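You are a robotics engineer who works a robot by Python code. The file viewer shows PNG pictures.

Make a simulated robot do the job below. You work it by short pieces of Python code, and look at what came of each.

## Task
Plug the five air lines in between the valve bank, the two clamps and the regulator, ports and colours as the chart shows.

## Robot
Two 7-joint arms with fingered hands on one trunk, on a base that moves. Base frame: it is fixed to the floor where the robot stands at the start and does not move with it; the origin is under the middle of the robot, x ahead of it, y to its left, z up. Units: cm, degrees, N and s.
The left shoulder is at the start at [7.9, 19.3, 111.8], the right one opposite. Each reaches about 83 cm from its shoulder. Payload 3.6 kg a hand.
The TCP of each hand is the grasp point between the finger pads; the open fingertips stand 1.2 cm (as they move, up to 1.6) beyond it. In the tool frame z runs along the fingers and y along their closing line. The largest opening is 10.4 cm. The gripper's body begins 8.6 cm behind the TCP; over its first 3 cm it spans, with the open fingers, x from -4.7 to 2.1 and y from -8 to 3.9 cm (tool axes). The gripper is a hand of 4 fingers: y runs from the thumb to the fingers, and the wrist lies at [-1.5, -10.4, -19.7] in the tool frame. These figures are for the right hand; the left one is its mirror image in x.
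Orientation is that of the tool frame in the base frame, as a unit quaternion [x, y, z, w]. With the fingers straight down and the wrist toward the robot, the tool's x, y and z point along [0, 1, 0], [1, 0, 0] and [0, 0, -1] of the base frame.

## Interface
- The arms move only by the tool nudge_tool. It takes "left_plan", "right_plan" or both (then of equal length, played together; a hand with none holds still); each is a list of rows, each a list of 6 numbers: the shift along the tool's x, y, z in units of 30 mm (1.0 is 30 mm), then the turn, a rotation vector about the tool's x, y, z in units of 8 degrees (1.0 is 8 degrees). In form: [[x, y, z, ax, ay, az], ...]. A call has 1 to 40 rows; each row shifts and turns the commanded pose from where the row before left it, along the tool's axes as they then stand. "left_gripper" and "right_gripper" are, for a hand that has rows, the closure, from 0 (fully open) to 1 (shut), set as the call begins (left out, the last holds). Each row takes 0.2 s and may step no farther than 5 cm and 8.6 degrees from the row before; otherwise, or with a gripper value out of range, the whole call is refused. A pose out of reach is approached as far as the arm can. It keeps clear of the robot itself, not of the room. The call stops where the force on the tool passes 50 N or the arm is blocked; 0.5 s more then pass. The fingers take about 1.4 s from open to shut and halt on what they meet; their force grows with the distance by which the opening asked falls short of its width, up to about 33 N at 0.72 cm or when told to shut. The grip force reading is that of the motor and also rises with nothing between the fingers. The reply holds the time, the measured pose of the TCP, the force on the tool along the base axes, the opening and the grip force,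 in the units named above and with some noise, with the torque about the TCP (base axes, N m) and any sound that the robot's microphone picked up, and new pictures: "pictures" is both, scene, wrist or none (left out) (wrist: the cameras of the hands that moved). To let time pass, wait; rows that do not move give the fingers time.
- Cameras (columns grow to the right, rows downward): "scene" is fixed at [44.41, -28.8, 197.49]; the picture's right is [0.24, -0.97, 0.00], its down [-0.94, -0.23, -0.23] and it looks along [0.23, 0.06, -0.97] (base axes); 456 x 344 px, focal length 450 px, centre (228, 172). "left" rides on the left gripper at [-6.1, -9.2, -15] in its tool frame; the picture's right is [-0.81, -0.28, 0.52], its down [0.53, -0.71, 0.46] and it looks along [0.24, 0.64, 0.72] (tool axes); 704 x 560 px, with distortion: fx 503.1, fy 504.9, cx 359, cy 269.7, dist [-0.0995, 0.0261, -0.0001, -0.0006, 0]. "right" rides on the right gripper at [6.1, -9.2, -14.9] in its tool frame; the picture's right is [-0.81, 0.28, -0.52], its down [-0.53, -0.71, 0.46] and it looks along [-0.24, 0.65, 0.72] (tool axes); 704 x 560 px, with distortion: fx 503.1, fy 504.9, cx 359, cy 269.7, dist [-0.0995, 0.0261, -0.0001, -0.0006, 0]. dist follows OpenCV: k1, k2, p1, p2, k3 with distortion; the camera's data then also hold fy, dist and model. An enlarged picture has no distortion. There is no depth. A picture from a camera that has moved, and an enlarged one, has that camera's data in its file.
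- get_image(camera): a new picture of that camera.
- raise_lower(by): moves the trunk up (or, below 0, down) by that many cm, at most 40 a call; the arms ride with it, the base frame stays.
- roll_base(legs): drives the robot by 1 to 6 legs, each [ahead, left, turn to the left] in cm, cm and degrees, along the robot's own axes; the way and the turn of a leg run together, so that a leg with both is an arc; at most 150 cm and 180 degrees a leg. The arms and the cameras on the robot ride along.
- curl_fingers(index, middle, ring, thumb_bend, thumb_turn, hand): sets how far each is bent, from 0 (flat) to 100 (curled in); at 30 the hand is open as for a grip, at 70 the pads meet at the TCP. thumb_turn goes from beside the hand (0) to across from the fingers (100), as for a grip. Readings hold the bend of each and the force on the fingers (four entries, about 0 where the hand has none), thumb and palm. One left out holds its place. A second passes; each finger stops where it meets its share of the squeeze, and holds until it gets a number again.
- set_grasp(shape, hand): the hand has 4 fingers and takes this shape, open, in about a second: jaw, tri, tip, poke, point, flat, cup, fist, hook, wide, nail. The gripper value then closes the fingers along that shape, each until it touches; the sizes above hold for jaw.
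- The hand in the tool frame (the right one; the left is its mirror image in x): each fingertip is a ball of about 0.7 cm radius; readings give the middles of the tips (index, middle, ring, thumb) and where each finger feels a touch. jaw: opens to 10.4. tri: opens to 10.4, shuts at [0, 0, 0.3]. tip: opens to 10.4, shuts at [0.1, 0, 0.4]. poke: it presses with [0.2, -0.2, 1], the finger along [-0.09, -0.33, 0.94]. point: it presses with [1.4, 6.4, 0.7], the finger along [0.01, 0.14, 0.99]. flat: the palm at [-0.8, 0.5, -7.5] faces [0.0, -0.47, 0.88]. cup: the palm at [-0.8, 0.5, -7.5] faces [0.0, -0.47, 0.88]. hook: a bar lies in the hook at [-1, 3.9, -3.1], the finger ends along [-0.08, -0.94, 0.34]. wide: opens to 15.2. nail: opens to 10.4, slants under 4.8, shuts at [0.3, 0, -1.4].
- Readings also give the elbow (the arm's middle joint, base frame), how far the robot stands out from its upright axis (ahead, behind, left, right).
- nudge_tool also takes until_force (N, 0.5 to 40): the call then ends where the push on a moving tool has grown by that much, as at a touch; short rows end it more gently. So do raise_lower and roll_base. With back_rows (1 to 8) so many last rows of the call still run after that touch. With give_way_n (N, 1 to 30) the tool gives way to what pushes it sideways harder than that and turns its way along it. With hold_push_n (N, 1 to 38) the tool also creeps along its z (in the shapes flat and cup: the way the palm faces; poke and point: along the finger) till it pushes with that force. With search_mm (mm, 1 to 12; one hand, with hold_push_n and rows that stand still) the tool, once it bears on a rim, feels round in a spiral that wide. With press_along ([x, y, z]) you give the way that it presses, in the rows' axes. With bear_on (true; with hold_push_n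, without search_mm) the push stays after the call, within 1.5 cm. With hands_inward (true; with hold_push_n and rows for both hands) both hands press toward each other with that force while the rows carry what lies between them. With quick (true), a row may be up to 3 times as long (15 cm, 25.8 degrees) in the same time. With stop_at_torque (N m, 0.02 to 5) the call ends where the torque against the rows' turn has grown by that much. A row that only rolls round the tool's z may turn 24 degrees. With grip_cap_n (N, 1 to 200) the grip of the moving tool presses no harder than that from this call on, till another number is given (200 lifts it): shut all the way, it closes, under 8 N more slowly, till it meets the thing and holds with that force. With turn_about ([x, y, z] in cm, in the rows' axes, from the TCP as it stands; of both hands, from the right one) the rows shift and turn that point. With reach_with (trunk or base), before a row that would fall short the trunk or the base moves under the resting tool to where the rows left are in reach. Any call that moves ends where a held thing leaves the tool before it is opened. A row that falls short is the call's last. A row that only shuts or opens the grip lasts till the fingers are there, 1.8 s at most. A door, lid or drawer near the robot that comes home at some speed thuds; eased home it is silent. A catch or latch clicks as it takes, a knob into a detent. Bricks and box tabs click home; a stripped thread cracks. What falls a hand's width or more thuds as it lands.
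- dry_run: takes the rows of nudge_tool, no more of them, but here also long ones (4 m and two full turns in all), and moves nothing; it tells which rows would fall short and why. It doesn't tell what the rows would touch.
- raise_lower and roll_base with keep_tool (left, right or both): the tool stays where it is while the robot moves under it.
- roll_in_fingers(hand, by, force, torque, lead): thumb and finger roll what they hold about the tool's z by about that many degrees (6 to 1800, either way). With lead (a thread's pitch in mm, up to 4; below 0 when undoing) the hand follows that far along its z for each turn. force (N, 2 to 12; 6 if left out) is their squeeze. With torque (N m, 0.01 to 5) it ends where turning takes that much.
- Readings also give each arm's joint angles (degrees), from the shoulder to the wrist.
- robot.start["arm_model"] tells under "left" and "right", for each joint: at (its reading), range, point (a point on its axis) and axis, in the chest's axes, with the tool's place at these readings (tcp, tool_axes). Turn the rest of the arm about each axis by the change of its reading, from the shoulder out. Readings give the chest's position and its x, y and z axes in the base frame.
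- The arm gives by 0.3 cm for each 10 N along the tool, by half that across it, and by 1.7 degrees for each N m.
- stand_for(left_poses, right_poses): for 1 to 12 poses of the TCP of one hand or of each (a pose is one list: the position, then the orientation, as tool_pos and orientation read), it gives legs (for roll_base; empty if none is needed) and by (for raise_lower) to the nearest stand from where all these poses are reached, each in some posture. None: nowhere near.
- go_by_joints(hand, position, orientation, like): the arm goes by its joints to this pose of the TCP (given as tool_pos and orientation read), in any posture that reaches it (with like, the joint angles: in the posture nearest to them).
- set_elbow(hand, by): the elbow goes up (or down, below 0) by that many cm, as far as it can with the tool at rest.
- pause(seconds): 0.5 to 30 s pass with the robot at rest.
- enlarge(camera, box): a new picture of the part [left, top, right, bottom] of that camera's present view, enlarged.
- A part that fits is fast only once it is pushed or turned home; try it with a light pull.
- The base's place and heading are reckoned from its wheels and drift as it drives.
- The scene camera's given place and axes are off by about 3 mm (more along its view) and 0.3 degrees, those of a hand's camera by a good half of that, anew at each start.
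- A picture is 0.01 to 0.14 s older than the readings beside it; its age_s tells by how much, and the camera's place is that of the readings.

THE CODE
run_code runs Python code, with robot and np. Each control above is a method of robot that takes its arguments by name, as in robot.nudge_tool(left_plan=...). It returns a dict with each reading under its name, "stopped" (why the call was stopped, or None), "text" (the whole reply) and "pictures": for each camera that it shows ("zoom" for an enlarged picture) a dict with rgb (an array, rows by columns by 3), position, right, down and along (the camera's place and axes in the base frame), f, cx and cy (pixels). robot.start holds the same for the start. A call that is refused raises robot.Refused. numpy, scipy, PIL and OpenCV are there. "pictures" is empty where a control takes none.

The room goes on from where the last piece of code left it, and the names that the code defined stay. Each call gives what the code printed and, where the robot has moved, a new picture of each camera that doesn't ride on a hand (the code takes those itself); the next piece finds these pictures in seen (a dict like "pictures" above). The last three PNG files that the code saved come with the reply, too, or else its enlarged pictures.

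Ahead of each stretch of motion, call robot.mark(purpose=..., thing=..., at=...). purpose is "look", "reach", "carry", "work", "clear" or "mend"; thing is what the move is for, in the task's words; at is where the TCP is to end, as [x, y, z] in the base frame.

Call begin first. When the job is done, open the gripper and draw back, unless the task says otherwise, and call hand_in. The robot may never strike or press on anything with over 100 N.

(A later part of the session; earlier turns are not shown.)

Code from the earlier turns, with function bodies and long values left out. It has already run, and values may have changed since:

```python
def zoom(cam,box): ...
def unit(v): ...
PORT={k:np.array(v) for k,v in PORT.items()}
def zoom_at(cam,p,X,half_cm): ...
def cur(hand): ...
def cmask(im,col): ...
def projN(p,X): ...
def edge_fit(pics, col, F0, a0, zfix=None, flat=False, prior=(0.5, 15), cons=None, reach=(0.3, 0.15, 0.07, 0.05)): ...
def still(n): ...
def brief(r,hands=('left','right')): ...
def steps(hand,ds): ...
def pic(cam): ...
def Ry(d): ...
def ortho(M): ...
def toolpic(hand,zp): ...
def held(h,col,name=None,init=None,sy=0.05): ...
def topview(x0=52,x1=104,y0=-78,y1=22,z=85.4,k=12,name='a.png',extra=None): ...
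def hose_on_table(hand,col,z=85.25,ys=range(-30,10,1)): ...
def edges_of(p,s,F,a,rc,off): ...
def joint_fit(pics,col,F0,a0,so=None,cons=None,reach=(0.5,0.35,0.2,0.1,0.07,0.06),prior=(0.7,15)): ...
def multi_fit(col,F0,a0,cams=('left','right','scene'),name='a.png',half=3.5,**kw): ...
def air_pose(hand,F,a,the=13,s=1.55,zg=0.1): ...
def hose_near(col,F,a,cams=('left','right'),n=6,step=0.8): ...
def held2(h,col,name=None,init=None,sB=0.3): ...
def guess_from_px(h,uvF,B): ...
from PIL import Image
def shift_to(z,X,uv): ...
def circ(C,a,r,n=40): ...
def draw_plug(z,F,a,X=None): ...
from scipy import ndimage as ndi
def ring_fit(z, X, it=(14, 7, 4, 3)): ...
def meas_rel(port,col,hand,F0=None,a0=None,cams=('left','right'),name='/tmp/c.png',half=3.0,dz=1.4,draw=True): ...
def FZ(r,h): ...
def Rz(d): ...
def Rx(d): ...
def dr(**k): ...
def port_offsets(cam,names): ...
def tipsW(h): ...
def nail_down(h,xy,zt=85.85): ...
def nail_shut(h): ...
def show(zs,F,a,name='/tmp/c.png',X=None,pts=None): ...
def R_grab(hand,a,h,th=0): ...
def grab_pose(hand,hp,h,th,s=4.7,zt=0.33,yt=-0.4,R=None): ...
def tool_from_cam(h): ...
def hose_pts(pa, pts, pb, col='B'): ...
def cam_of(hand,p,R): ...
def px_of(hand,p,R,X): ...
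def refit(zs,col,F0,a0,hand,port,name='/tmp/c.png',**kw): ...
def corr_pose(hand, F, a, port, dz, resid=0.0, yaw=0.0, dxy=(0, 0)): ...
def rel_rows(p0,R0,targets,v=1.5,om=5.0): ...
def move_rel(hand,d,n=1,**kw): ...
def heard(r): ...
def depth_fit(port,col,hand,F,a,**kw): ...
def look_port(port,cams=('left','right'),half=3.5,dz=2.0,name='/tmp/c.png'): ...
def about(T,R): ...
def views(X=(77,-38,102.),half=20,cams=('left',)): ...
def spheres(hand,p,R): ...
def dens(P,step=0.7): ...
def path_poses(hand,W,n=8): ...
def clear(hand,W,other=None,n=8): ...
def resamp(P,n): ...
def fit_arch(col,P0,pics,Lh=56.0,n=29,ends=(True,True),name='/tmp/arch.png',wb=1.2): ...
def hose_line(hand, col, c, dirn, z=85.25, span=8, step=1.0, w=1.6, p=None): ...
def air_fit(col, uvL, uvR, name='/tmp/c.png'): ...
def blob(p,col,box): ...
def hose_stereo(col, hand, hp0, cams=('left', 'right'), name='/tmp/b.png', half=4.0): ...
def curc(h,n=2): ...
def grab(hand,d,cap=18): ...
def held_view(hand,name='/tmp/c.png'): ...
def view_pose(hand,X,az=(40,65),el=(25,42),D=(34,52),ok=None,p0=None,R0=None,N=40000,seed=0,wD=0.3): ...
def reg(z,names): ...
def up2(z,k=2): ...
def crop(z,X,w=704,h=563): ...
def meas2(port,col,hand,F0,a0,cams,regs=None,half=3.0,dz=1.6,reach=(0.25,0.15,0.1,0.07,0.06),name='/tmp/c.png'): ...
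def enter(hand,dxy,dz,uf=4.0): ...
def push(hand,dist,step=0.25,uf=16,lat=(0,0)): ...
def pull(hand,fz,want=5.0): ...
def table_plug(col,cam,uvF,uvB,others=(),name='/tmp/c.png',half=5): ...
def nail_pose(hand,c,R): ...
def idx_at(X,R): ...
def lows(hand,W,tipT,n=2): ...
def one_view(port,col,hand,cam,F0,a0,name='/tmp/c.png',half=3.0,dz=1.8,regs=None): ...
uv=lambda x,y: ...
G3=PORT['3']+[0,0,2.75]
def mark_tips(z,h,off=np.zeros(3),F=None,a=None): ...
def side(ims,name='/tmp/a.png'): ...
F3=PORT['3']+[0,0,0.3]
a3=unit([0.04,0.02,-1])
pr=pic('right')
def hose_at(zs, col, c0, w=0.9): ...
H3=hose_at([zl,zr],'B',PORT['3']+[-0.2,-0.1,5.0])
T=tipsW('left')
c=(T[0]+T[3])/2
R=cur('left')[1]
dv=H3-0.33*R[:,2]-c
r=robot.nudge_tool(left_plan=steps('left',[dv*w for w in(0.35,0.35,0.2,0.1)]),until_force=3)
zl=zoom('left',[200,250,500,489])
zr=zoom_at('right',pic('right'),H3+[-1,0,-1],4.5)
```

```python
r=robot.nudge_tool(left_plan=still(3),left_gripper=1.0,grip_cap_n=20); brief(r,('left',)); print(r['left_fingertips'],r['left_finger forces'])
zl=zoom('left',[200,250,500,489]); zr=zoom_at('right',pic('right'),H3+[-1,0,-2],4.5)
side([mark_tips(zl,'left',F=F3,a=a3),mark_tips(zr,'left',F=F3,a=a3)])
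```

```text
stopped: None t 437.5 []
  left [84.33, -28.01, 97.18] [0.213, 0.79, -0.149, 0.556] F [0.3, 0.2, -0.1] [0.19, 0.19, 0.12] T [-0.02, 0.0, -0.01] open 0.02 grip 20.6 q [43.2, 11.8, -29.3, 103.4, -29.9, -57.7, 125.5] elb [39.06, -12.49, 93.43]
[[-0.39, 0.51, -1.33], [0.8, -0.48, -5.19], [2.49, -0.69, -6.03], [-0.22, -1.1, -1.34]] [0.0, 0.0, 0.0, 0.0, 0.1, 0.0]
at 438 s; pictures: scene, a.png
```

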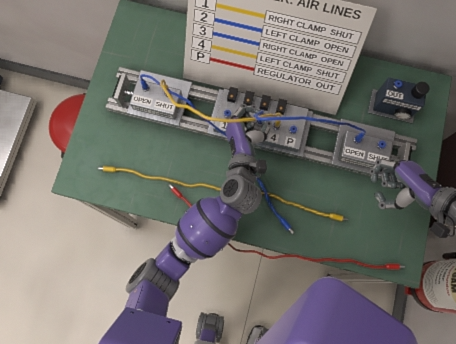

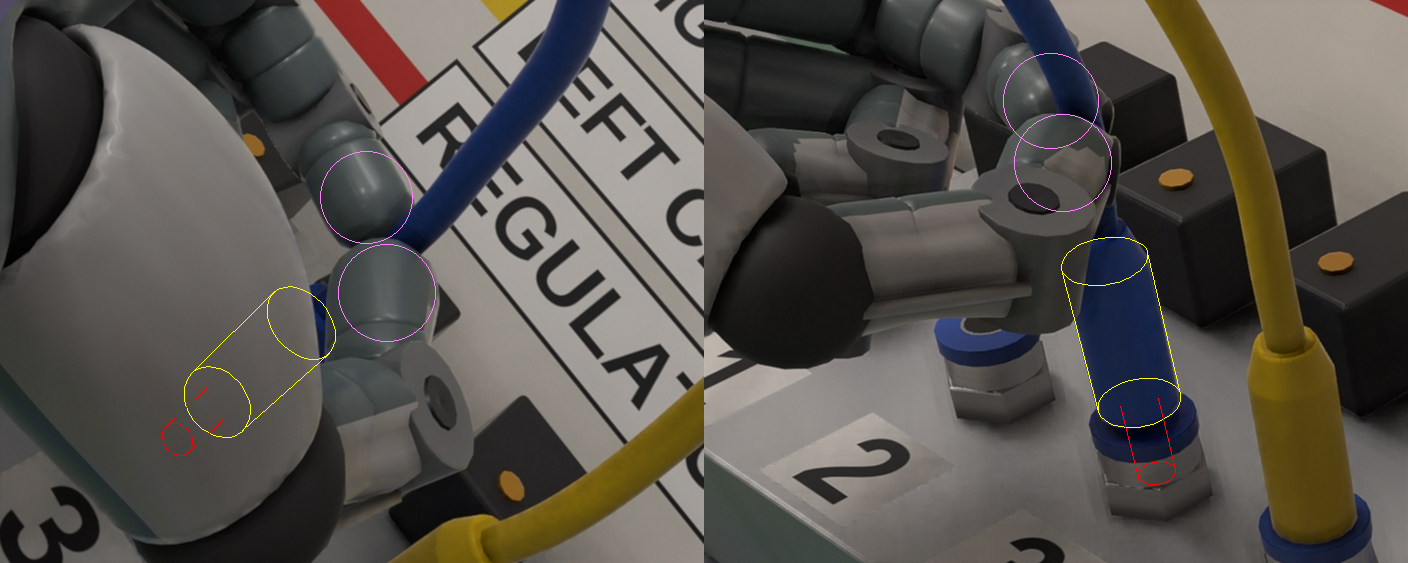

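```python
r=push('left',1.4); print(heard(r))
zl=zoom('left',[200,250,500,489]); zr=zoom_at('right',pic('right'),H3+[-1,0,-2],4.5)
side([Image.fromarray(zl['rgb']),Image.fromarray(zr['rgb'])])
```

```text
stopped: None t 439.6 []
  left [84.4, -28.15, 96.49] [0.213, 0.788, -0.15, 0.558] F [0.3, 0.8, 13.2] [0.6, 0.33, 13.0] T [-0.02, 0.11, 0.0] open 0.02 grip 19.6 q [42.5, 11.5, -29.1, 102.2, -31.2, -55.8, 126.6] elb [39.16, -13.2, 93.1]
[[-0.39, 0.51, -1.33], [0.79, -0.22, -5.93], [2.52, -0.38, -6.63], [-0.28, -0.97, -1.43]] [0.0, 0.0, 0.1, 0.1, 0.0, 0.0]
[]
at 440 s; pictures: scene, a.png
```

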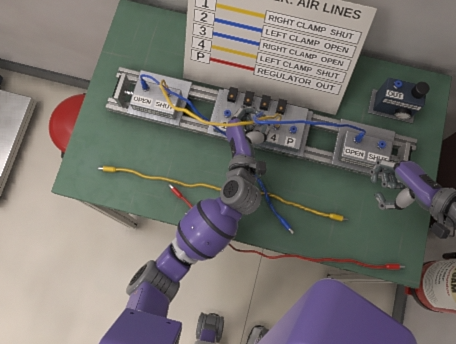

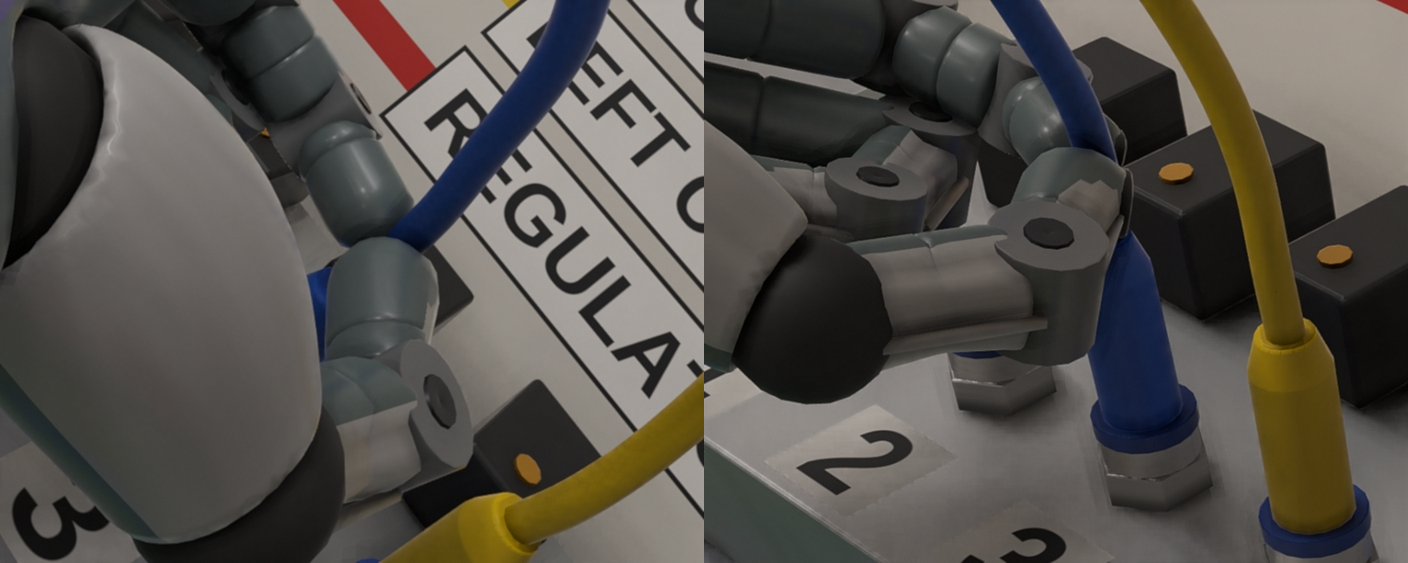

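```python
def gap(port,col,cam='right',ref=None,name='/tmp/a.png',half=3.0):
    X=PORT[port]; z=zoom_at(cam,pic(cam),X+[0,0,1.2],half); z=reg(z,[ref or port]); Image.fromarray(up2(z,2)['rgb']).save(name); return z
zq=gap('3','B',name='/tmp/b.png')
r=push('left',0.4,step=0.2,uf=8); print(heard(r))
zq=gap('3','B')
```

```text
reg 3 [-0.08 -0.04 -0.11] grow -0.4 n 65 rms 0.43
stopped: None t 440.6 []
  left [84.28, -28.11, 96.3] [0.214, 0.786, -0.15, 0.56] F [1.8, -0.4, 16.8] [1.46, 0.04, 17.88] T [0.03, 0.18, 0.0] open 0.02 grip 20.1 q [42.3, 11.4, -29.0, 102.0, -31.6, -55.2, 126.9] elb [38.94, -12.87, 92.91]
[[-0.39, 0.51, -1.33], [0.79, -0.22, -5.93], [2.52, -0.38, -6.63], [-0.28, -0.97, -1.52]] [0.0, 0.1, 0.1, 0.1, 0.0, 0.0]
[]
  reg 3 [-0.07 -0.04 -0.11] grow -0.4 n 67 rms 0.55
at 441 s; pictures: scene, b.png, a.png
```

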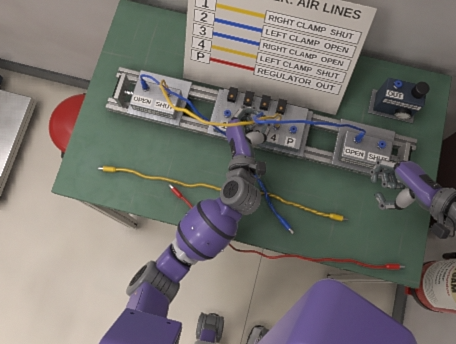

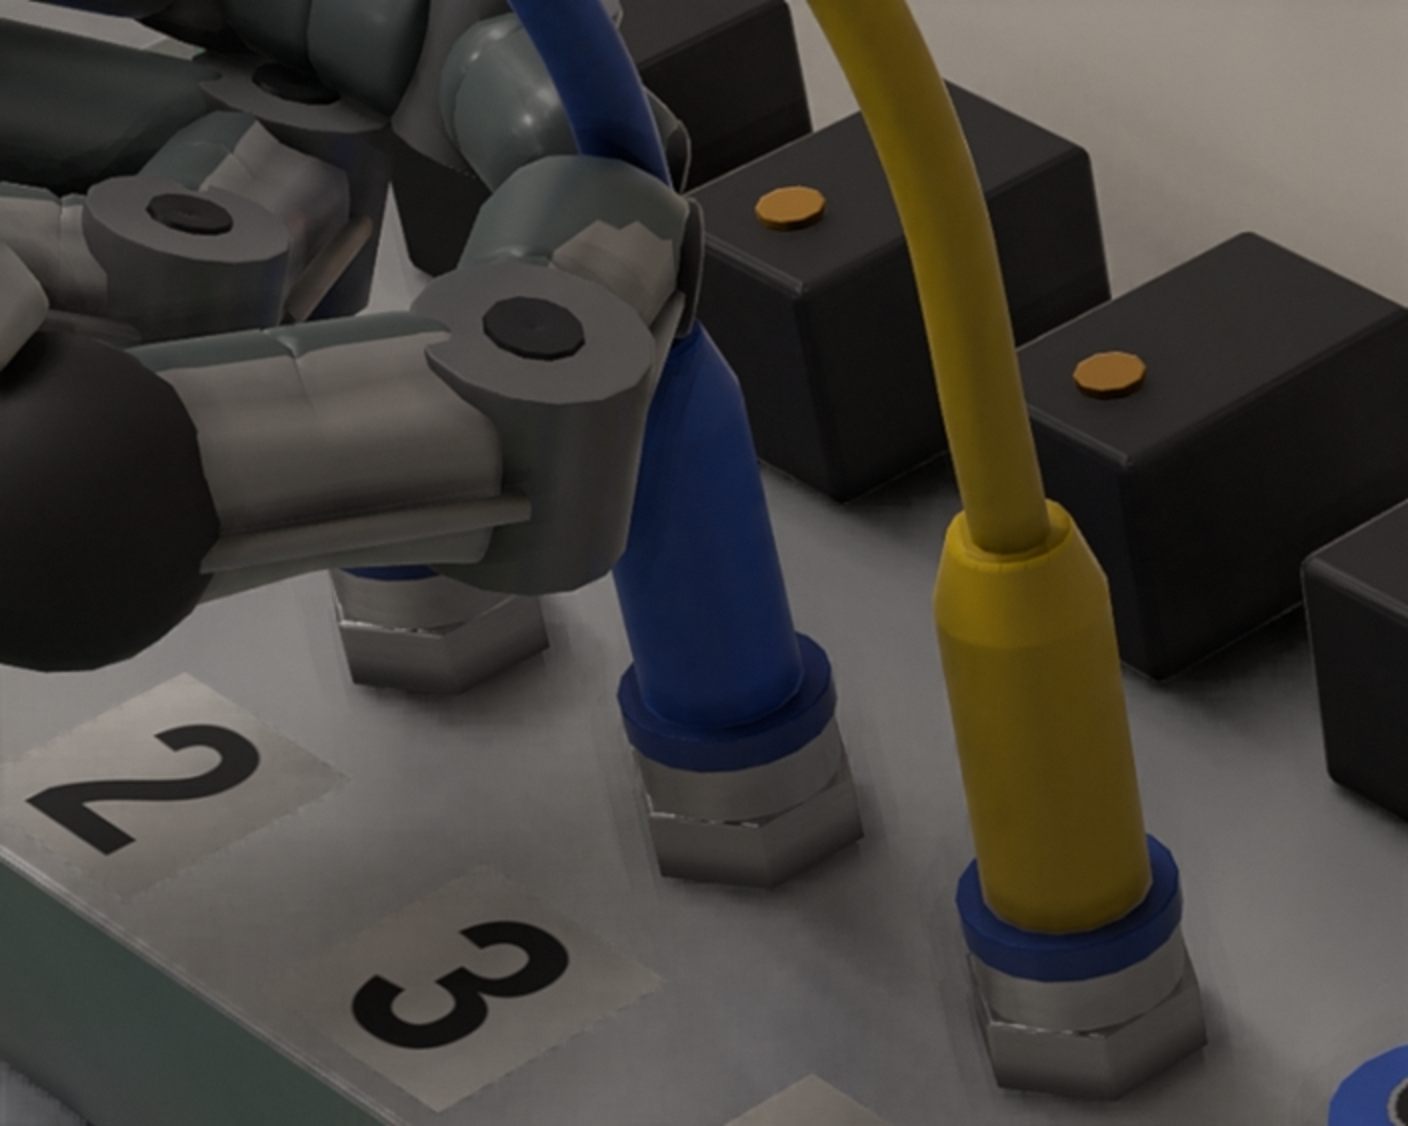

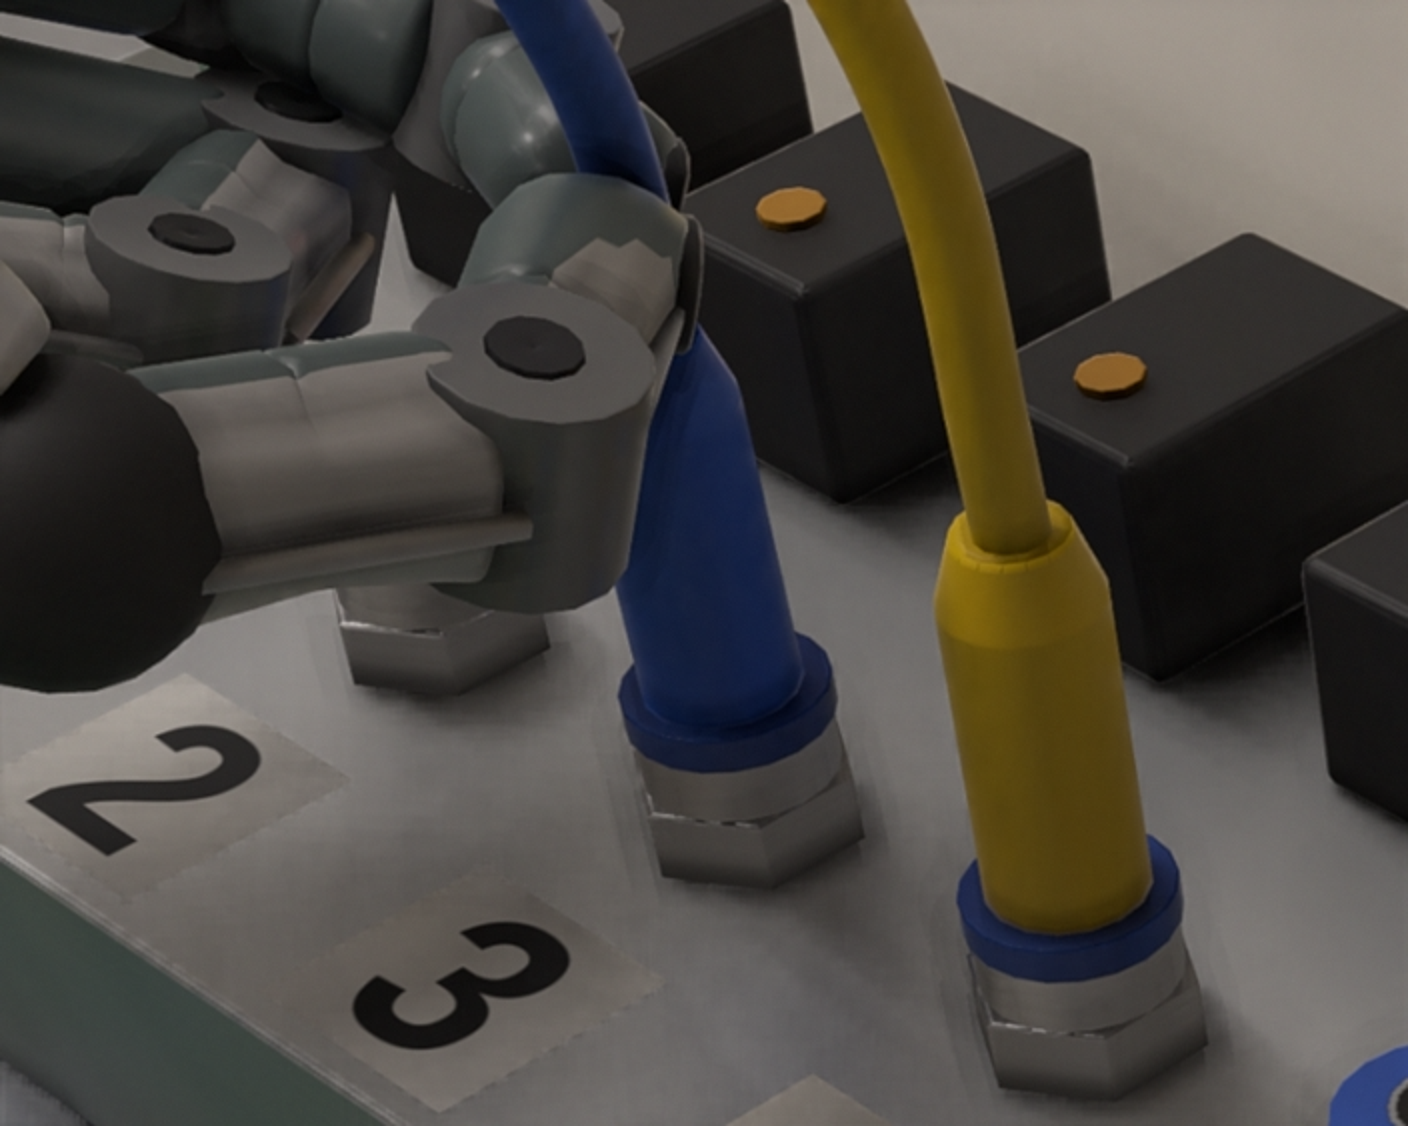

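```python
r=pull('left',17.5,want=4.0); print(heard(r))
zq=gap('3','B')
```

```text
stopped: None t 441.8 []
  left [84.41, -28.17, 96.8] [0.213, 0.789, -0.15, 0.556] F [0.7, 0.3, -0.6] [0.37, 0.27, 0.19] T [-0.03, 0.01, -0.01] open 0.02 grip 19.8 q [43.2, 12.0, -29.6, 103.2, -30.0, -57.7, 125.9] elb [39.43, -12.45, 93.32]
[]
  reg 3 [-0.19  0.06 -0.07] grow -0.5 n 65 rms 0.43
at 442 s; pictures: scene, a.png
```

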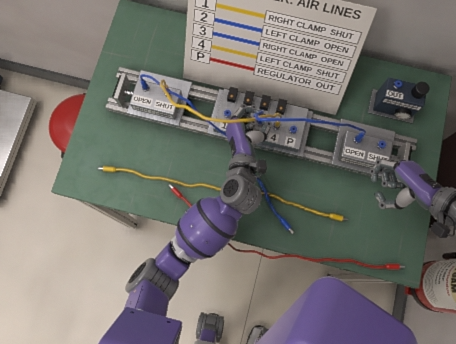

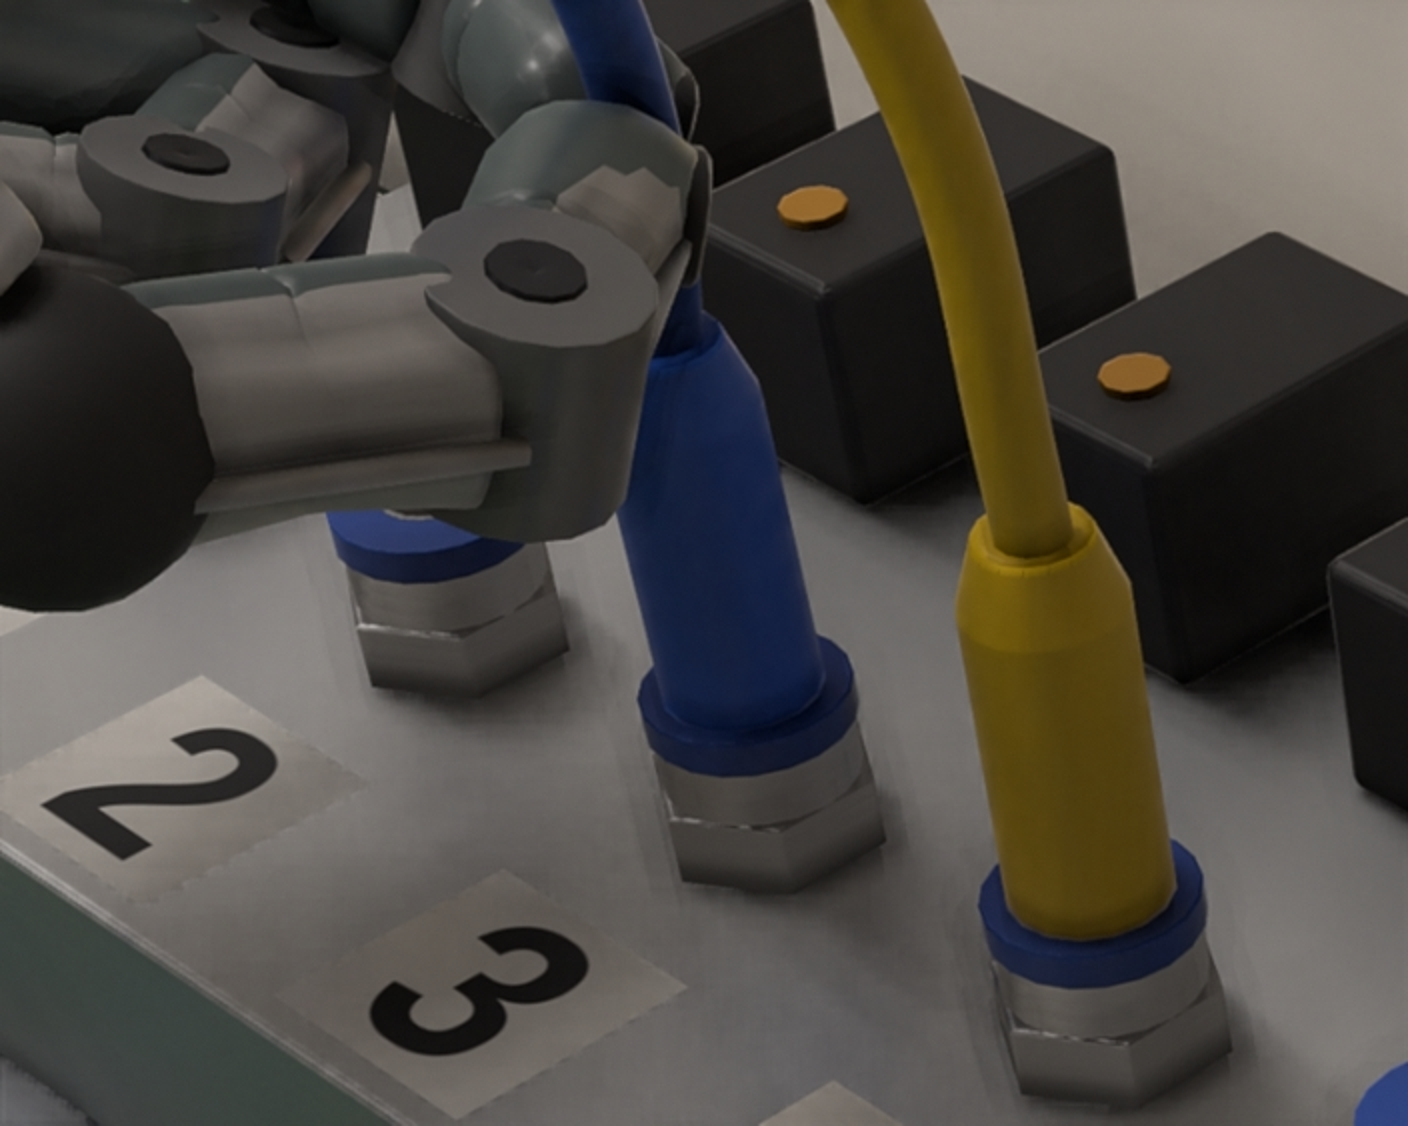

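```python
r=pull('left',0.0,want=8.0); print(heard(r))
zq=gap('3','B')
```

```text
stopped: None t 442.9 []
  left [84.4, -28.14, 97.35] [0.213, 0.789, -0.15, 0.556] F [-0.7, 0.4, -9.8] [-0.38, 0.17, -10.0] T [-0.01, -0.07, -0.02] open 0.02 grip 20.0 q [43.6, 11.9, -29.4, 103.7, -29.6, -58.2, 125.3] elb [39.74, -12.77, 93.22]
[]
  reg 3 [-0.05  0.04  0.01] grow -0.5 n 65 rms 0.43
at 443 s; pictures: scene, a.png
```

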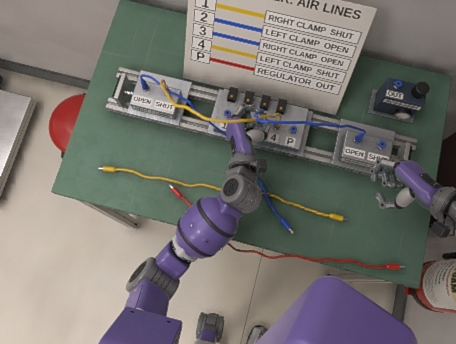

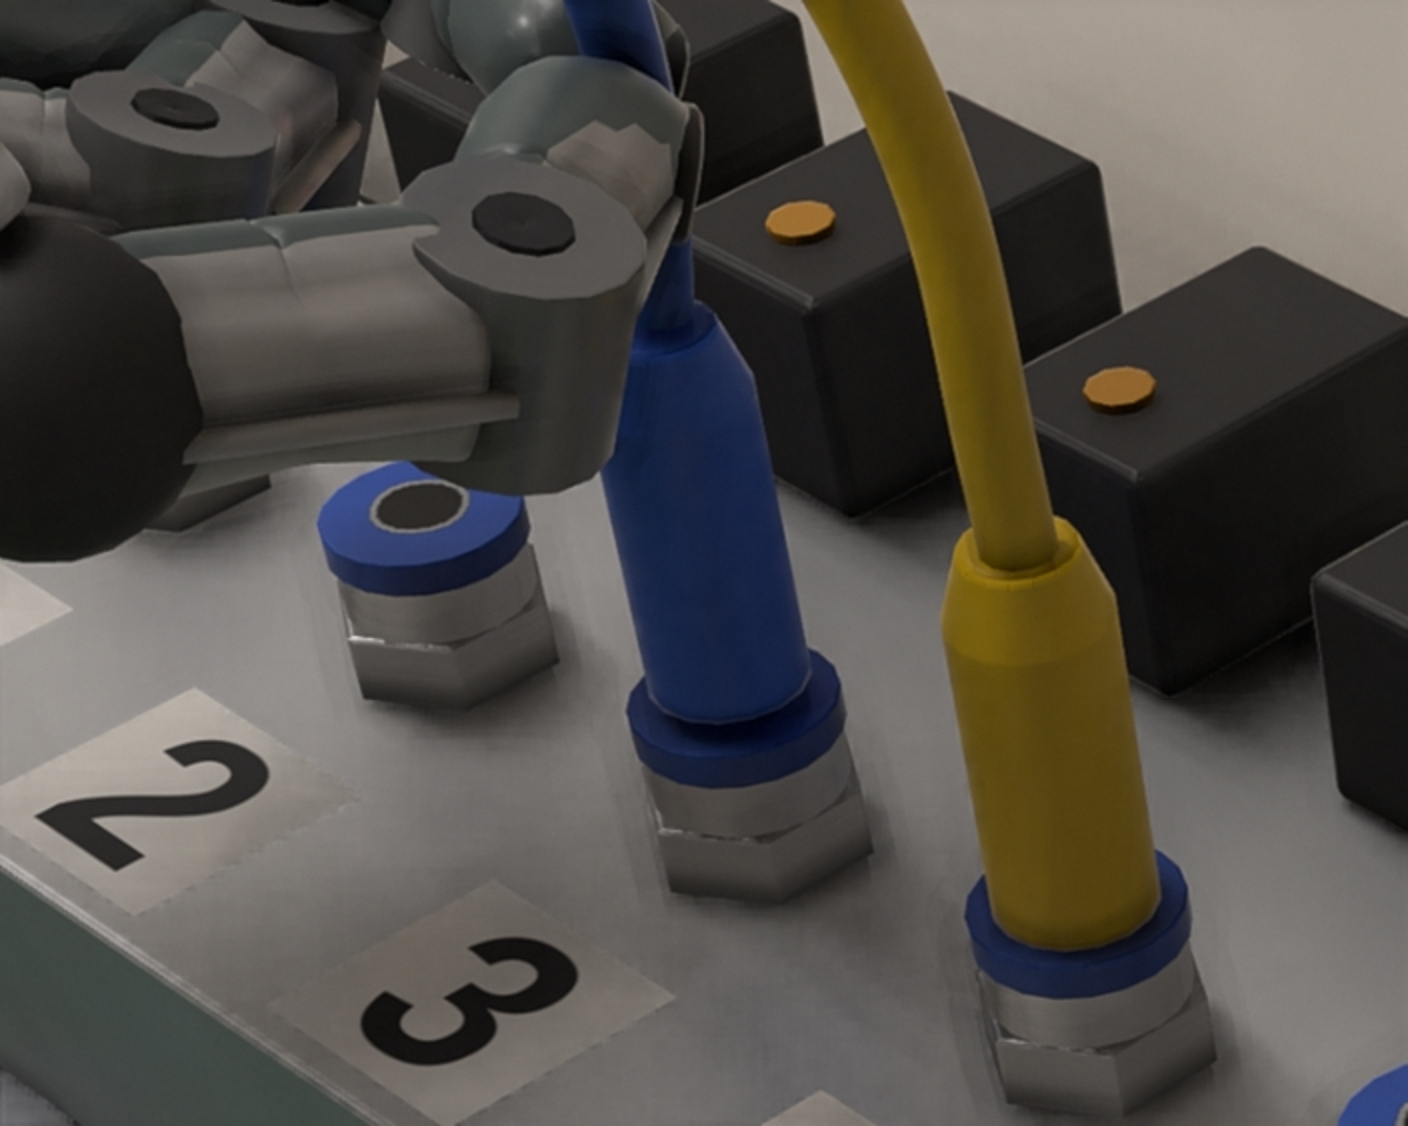

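```python
r=pull('left',0.0,want=3.75); print(heard(r))
zq=gap('3','B')
X=PORT['3']; out=edge_fit([zq],'B',X+[0,0,0.2],np.array([0,0,-1.]),cons=lambda F,a,X=X:[(F[0]-X[0])/0.03,(F[1]-X[1])/0.03],reach=(0.2,0.12,0.08,0.05)); print(out[0]-X,out[1],out[3])
```

```text
stopped: None t 444.0 ['heard: pop']
  left [84.34, -28.12, 98.02] [0.212, 0.789, -0.15, 0.557] F [0.2, 0.0, 0.4] [-0.28, -0.22, 0.29] T [-0.02, -0.01, 0.02] open 0.02 grip 20.3 q [43.9, 11.9, -29.3, 104.4, -29.0, -58.9, 124.6] elb [39.69, -12.83, 93.34]
['heard: pop']
  reg 3 [-0.07  0.02 -0.03] grow -0.5 n 81 rms 0.40
[-0.01  0.02  0.36] [ 0.06  0.12 -0.99] 13.4
at 444 s; pictures: scene, a.png
```

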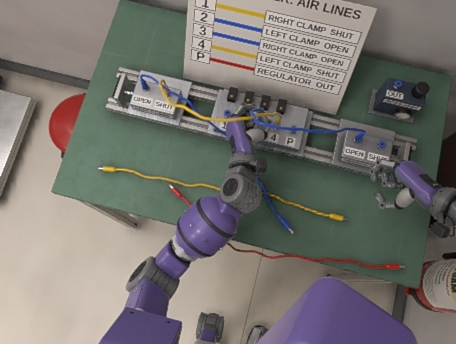

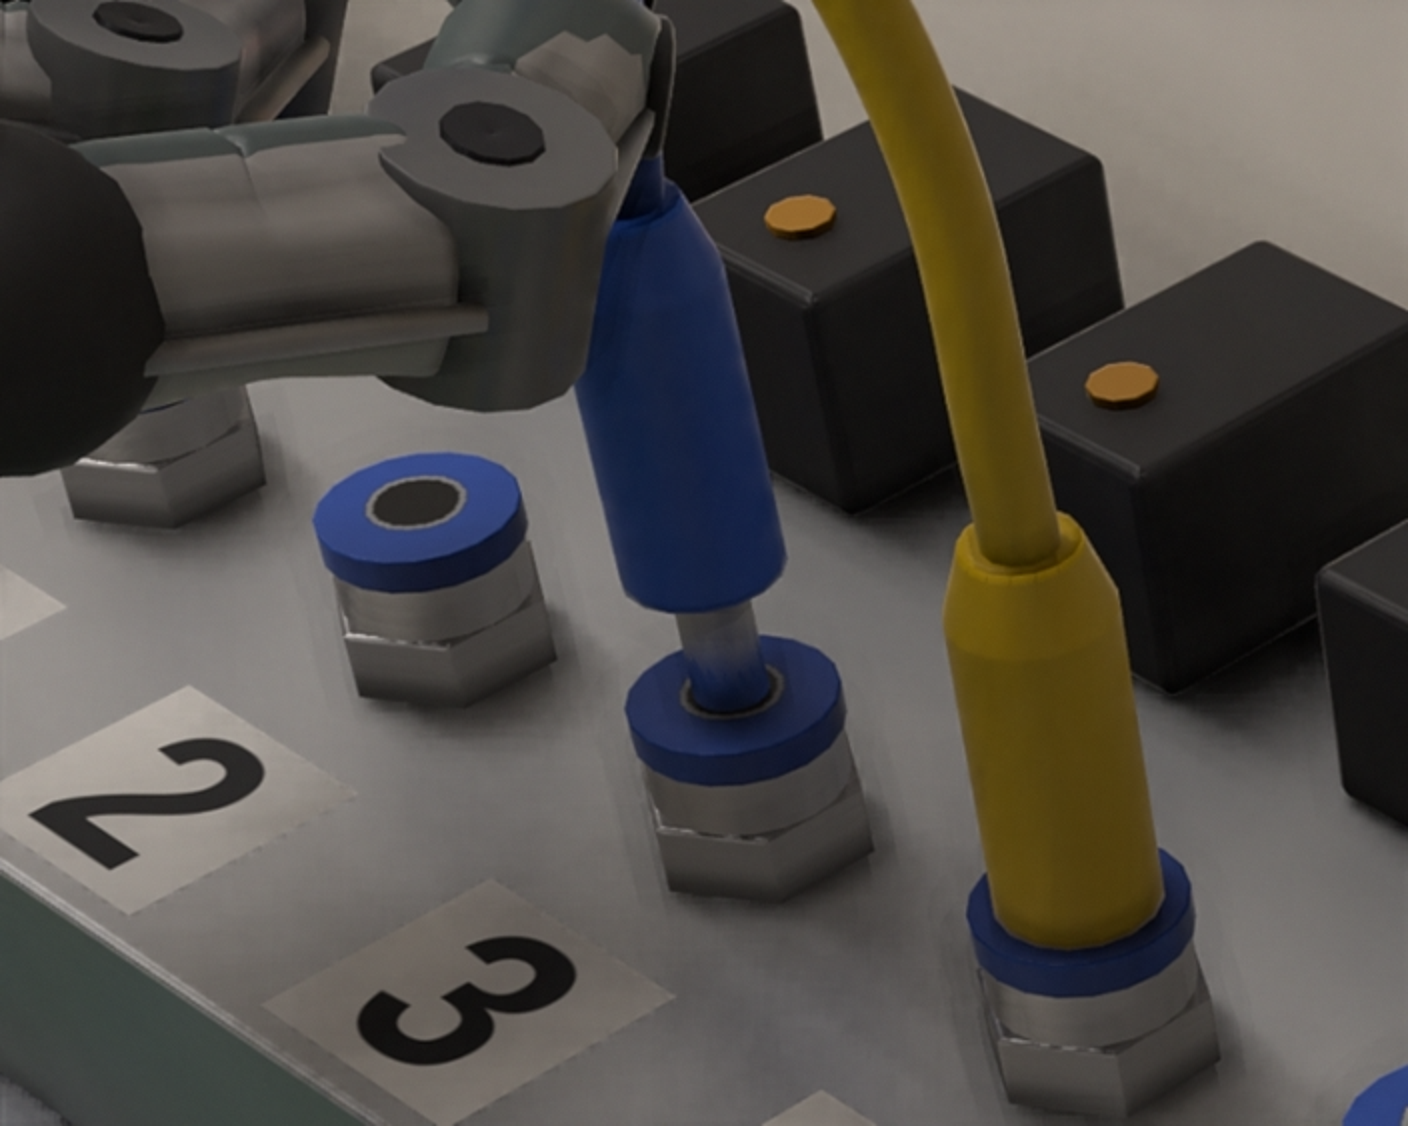

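```python
r=push('left',2.2); print(heard(r))
zq=gap('3','B')
```

```text
stopped: None t 446.6 ['heard: snap']
  left [84.26, -28.2, 96.43] [0.214, 0.787, -0.15, 0.56] F [0.3, -1.2, 13.9] [1.11, -0.64, 13.98] T [0.02, 0.1, 0.01] open 0.02 grip 20.3 q [42.5, 11.3, -29.1, 102.2, -31.3, -55.8, 126.5] elb [38.66, -13.11, 92.92]
[[-0.39, 0.51, -1.33], [0.79, -0.22, -5.93], [2.52, -0.38, -6.63], [-0.16, -0.96, -1.46]] [0.0, 0.0, 0.1, 0.0, 0.0, 0.0]
['heard: snap']
  reg 3 [-0.18  0.07 -0.06] grow -0.6 n 66 rms 0.46
at 447 s; pictures: scene, a.png
```

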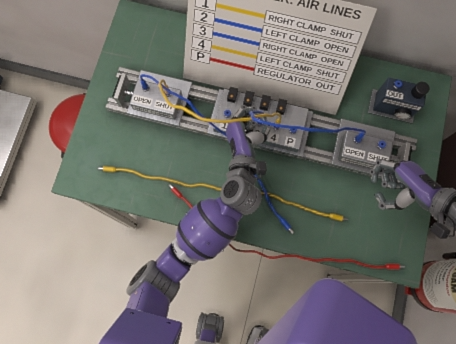

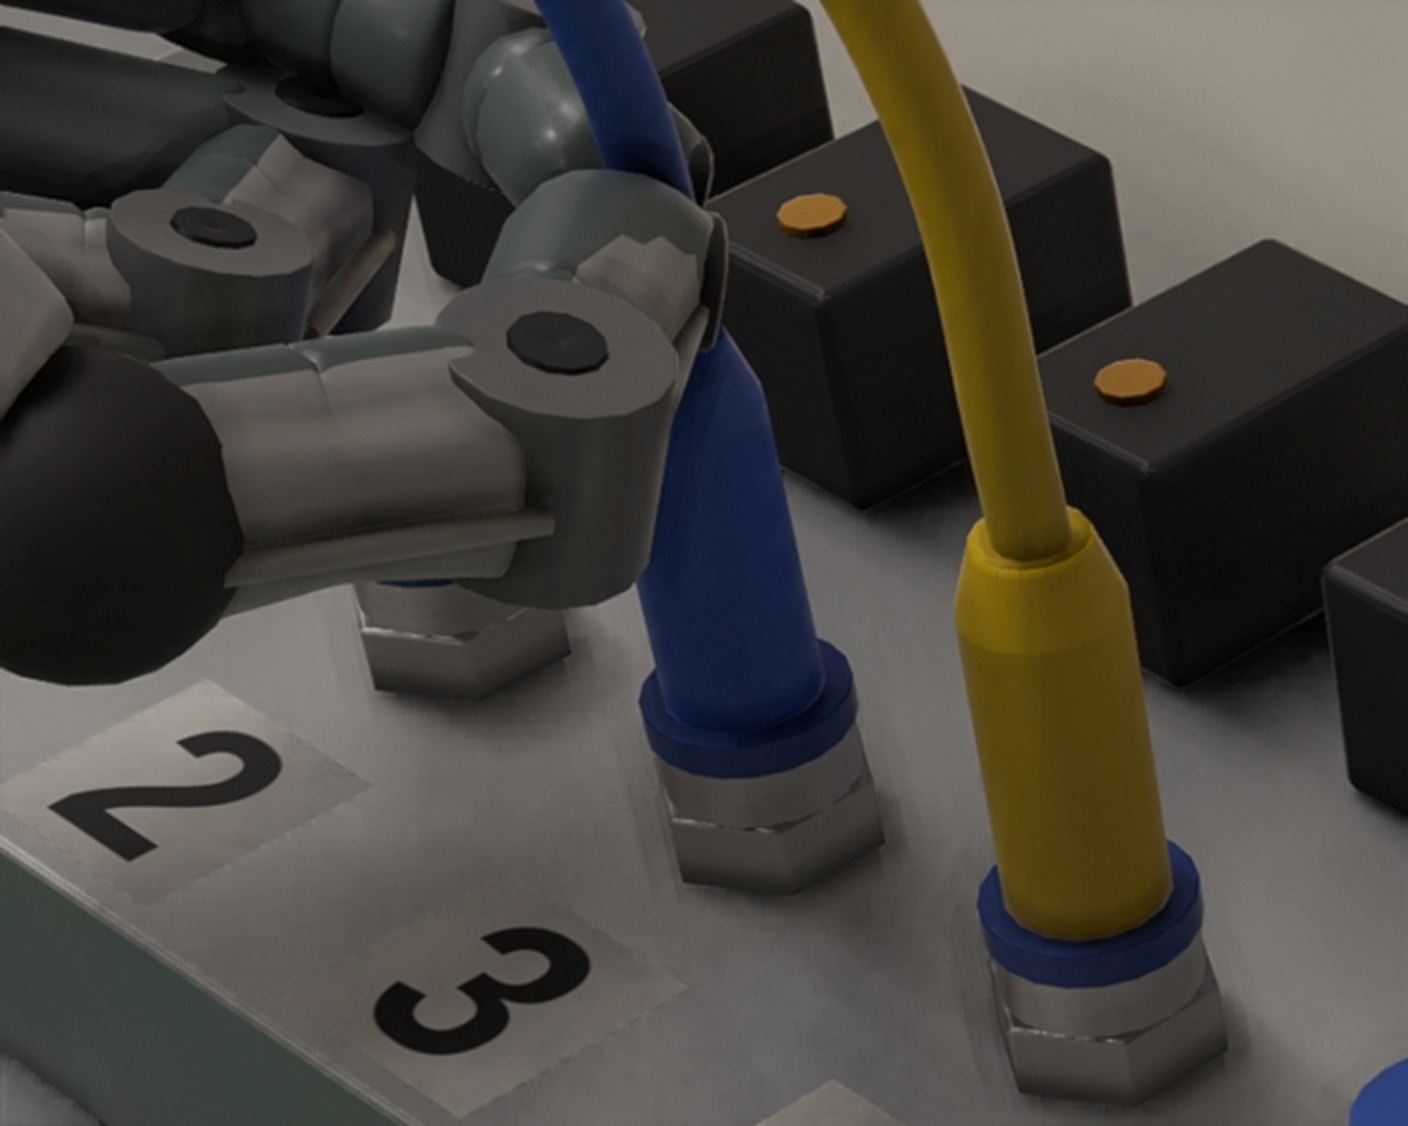

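```python
robot.mark(purpose='work',thing='first blue air line, plug in port 3: light pull to check',at=[84.4,-28.15,97.1])
r=pull('left',14,want=7.0); print(heard(r))
zq=gap('3','B')
```

```text
stopped: None t 447.7 []
  left [84.34, -28.18, 97.13] [0.214, 0.791, -0.15, 0.554] F [0.1, 0.1, -7.9] [-0.05, 0.15, -6.39] T [-0.05, -0.07, -0.02] open 0.02 grip 20.0 q [43.6, 12.0, -29.7, 103.5, -29.7, -58.3, 125.5] elb [39.59, -12.67, 93.08]
[]
  reg 3 [-0.13  0.05 -0.05] grow -0.5 n 65 rms 0.49
at 448 s; pictures: scene, a.png
```

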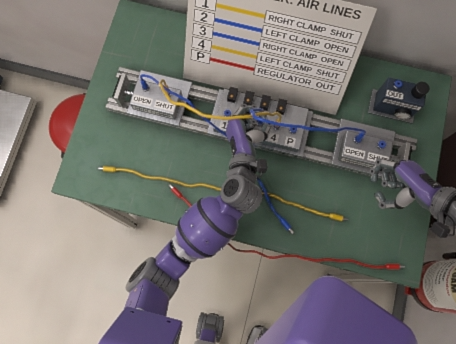

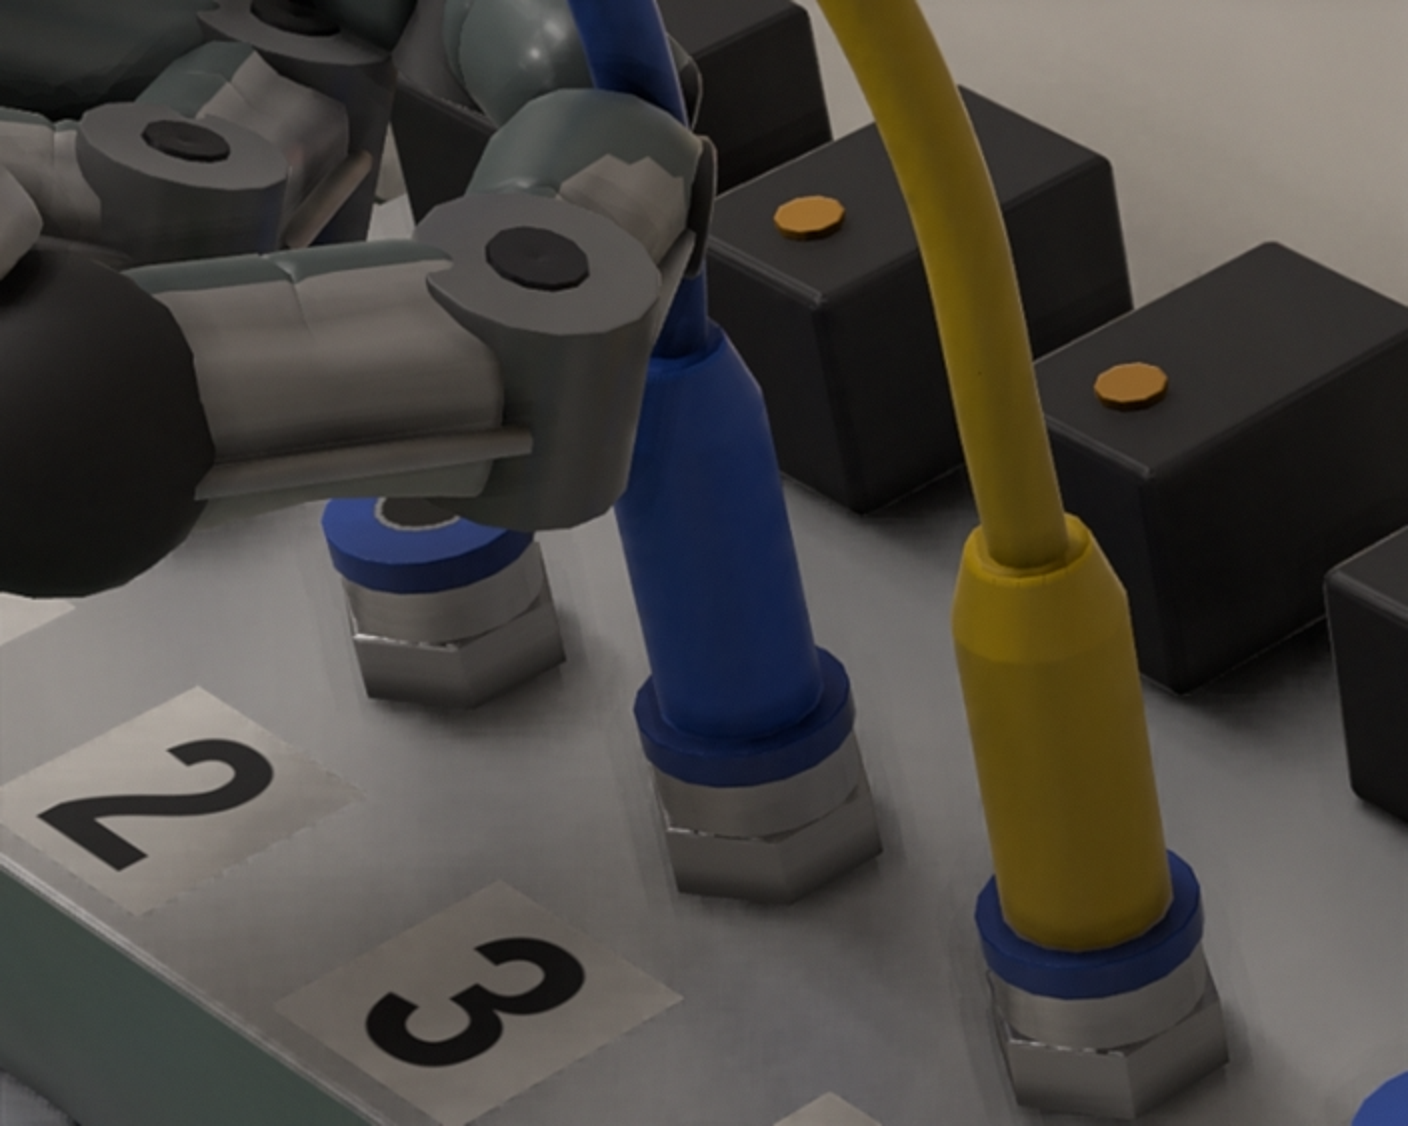

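```python
p0,R0=cur('left')
robot.mark(purpose='clear',thing='first blue air line at port 3',at=[float(x) for x in p0-6*R0[:,2]])
r=robot.nudge_tool(left_plan=steps('left',[[0,0,-0.3],[0,0,0]]),left_gripper=0.82); brief(r,('left',)); print(r['left_fingertips'])
r=robot.nudge_tool(left_plan=[[0,0,-0.3,0,0,0]]+[[0,0,-0.45,0,0,0]]*4,until_force=3); brief(r,('left',))
zq=gap('3','B',name='/tmp/b.png')
pr=pic('right'); Image.fromarray(pr['rgb']).save('/tmp/a.png')
```

```text
stopped: None t 448.7 []
  left [84.33, -28.22, 97.23] [0.213, 0.789, -0.15, 0.556] F [-1.2, 0.5, -0.3]  T [-0.01, -0.01, 0.01] open 2.02 grip 0.1 q [43.6, 11.9, -29.6, 103.4, -29.8, -57.9, 125.7] elb [39.85, -12.72, 93.45]
[[-0.32, 1.74, -1.45], [0.99, -0.4, -4.83], [2.54, -0.74, -5.47], [-0.11, -1.77, -1.49]]
stopped: None t 451.6 []
  left [79.3, -24.99, 99.16] [0.213, 0.79, -0.15, 0.555] F [0.0, 0.3, 0.8]  T [-0.05, 0.06, -0.01] open 1.96 grip 0.0 q [36.4, 18.1, -27.0, 118.3, -25.9, -63.3, 122.5] elb [36.13, -9.53, 92.73]
  reg 3 [-0.09  0.06  0.01] grow -0.4 n 66 rms 0.46
at 452 s; pictures: scene, b.png, a.png
```

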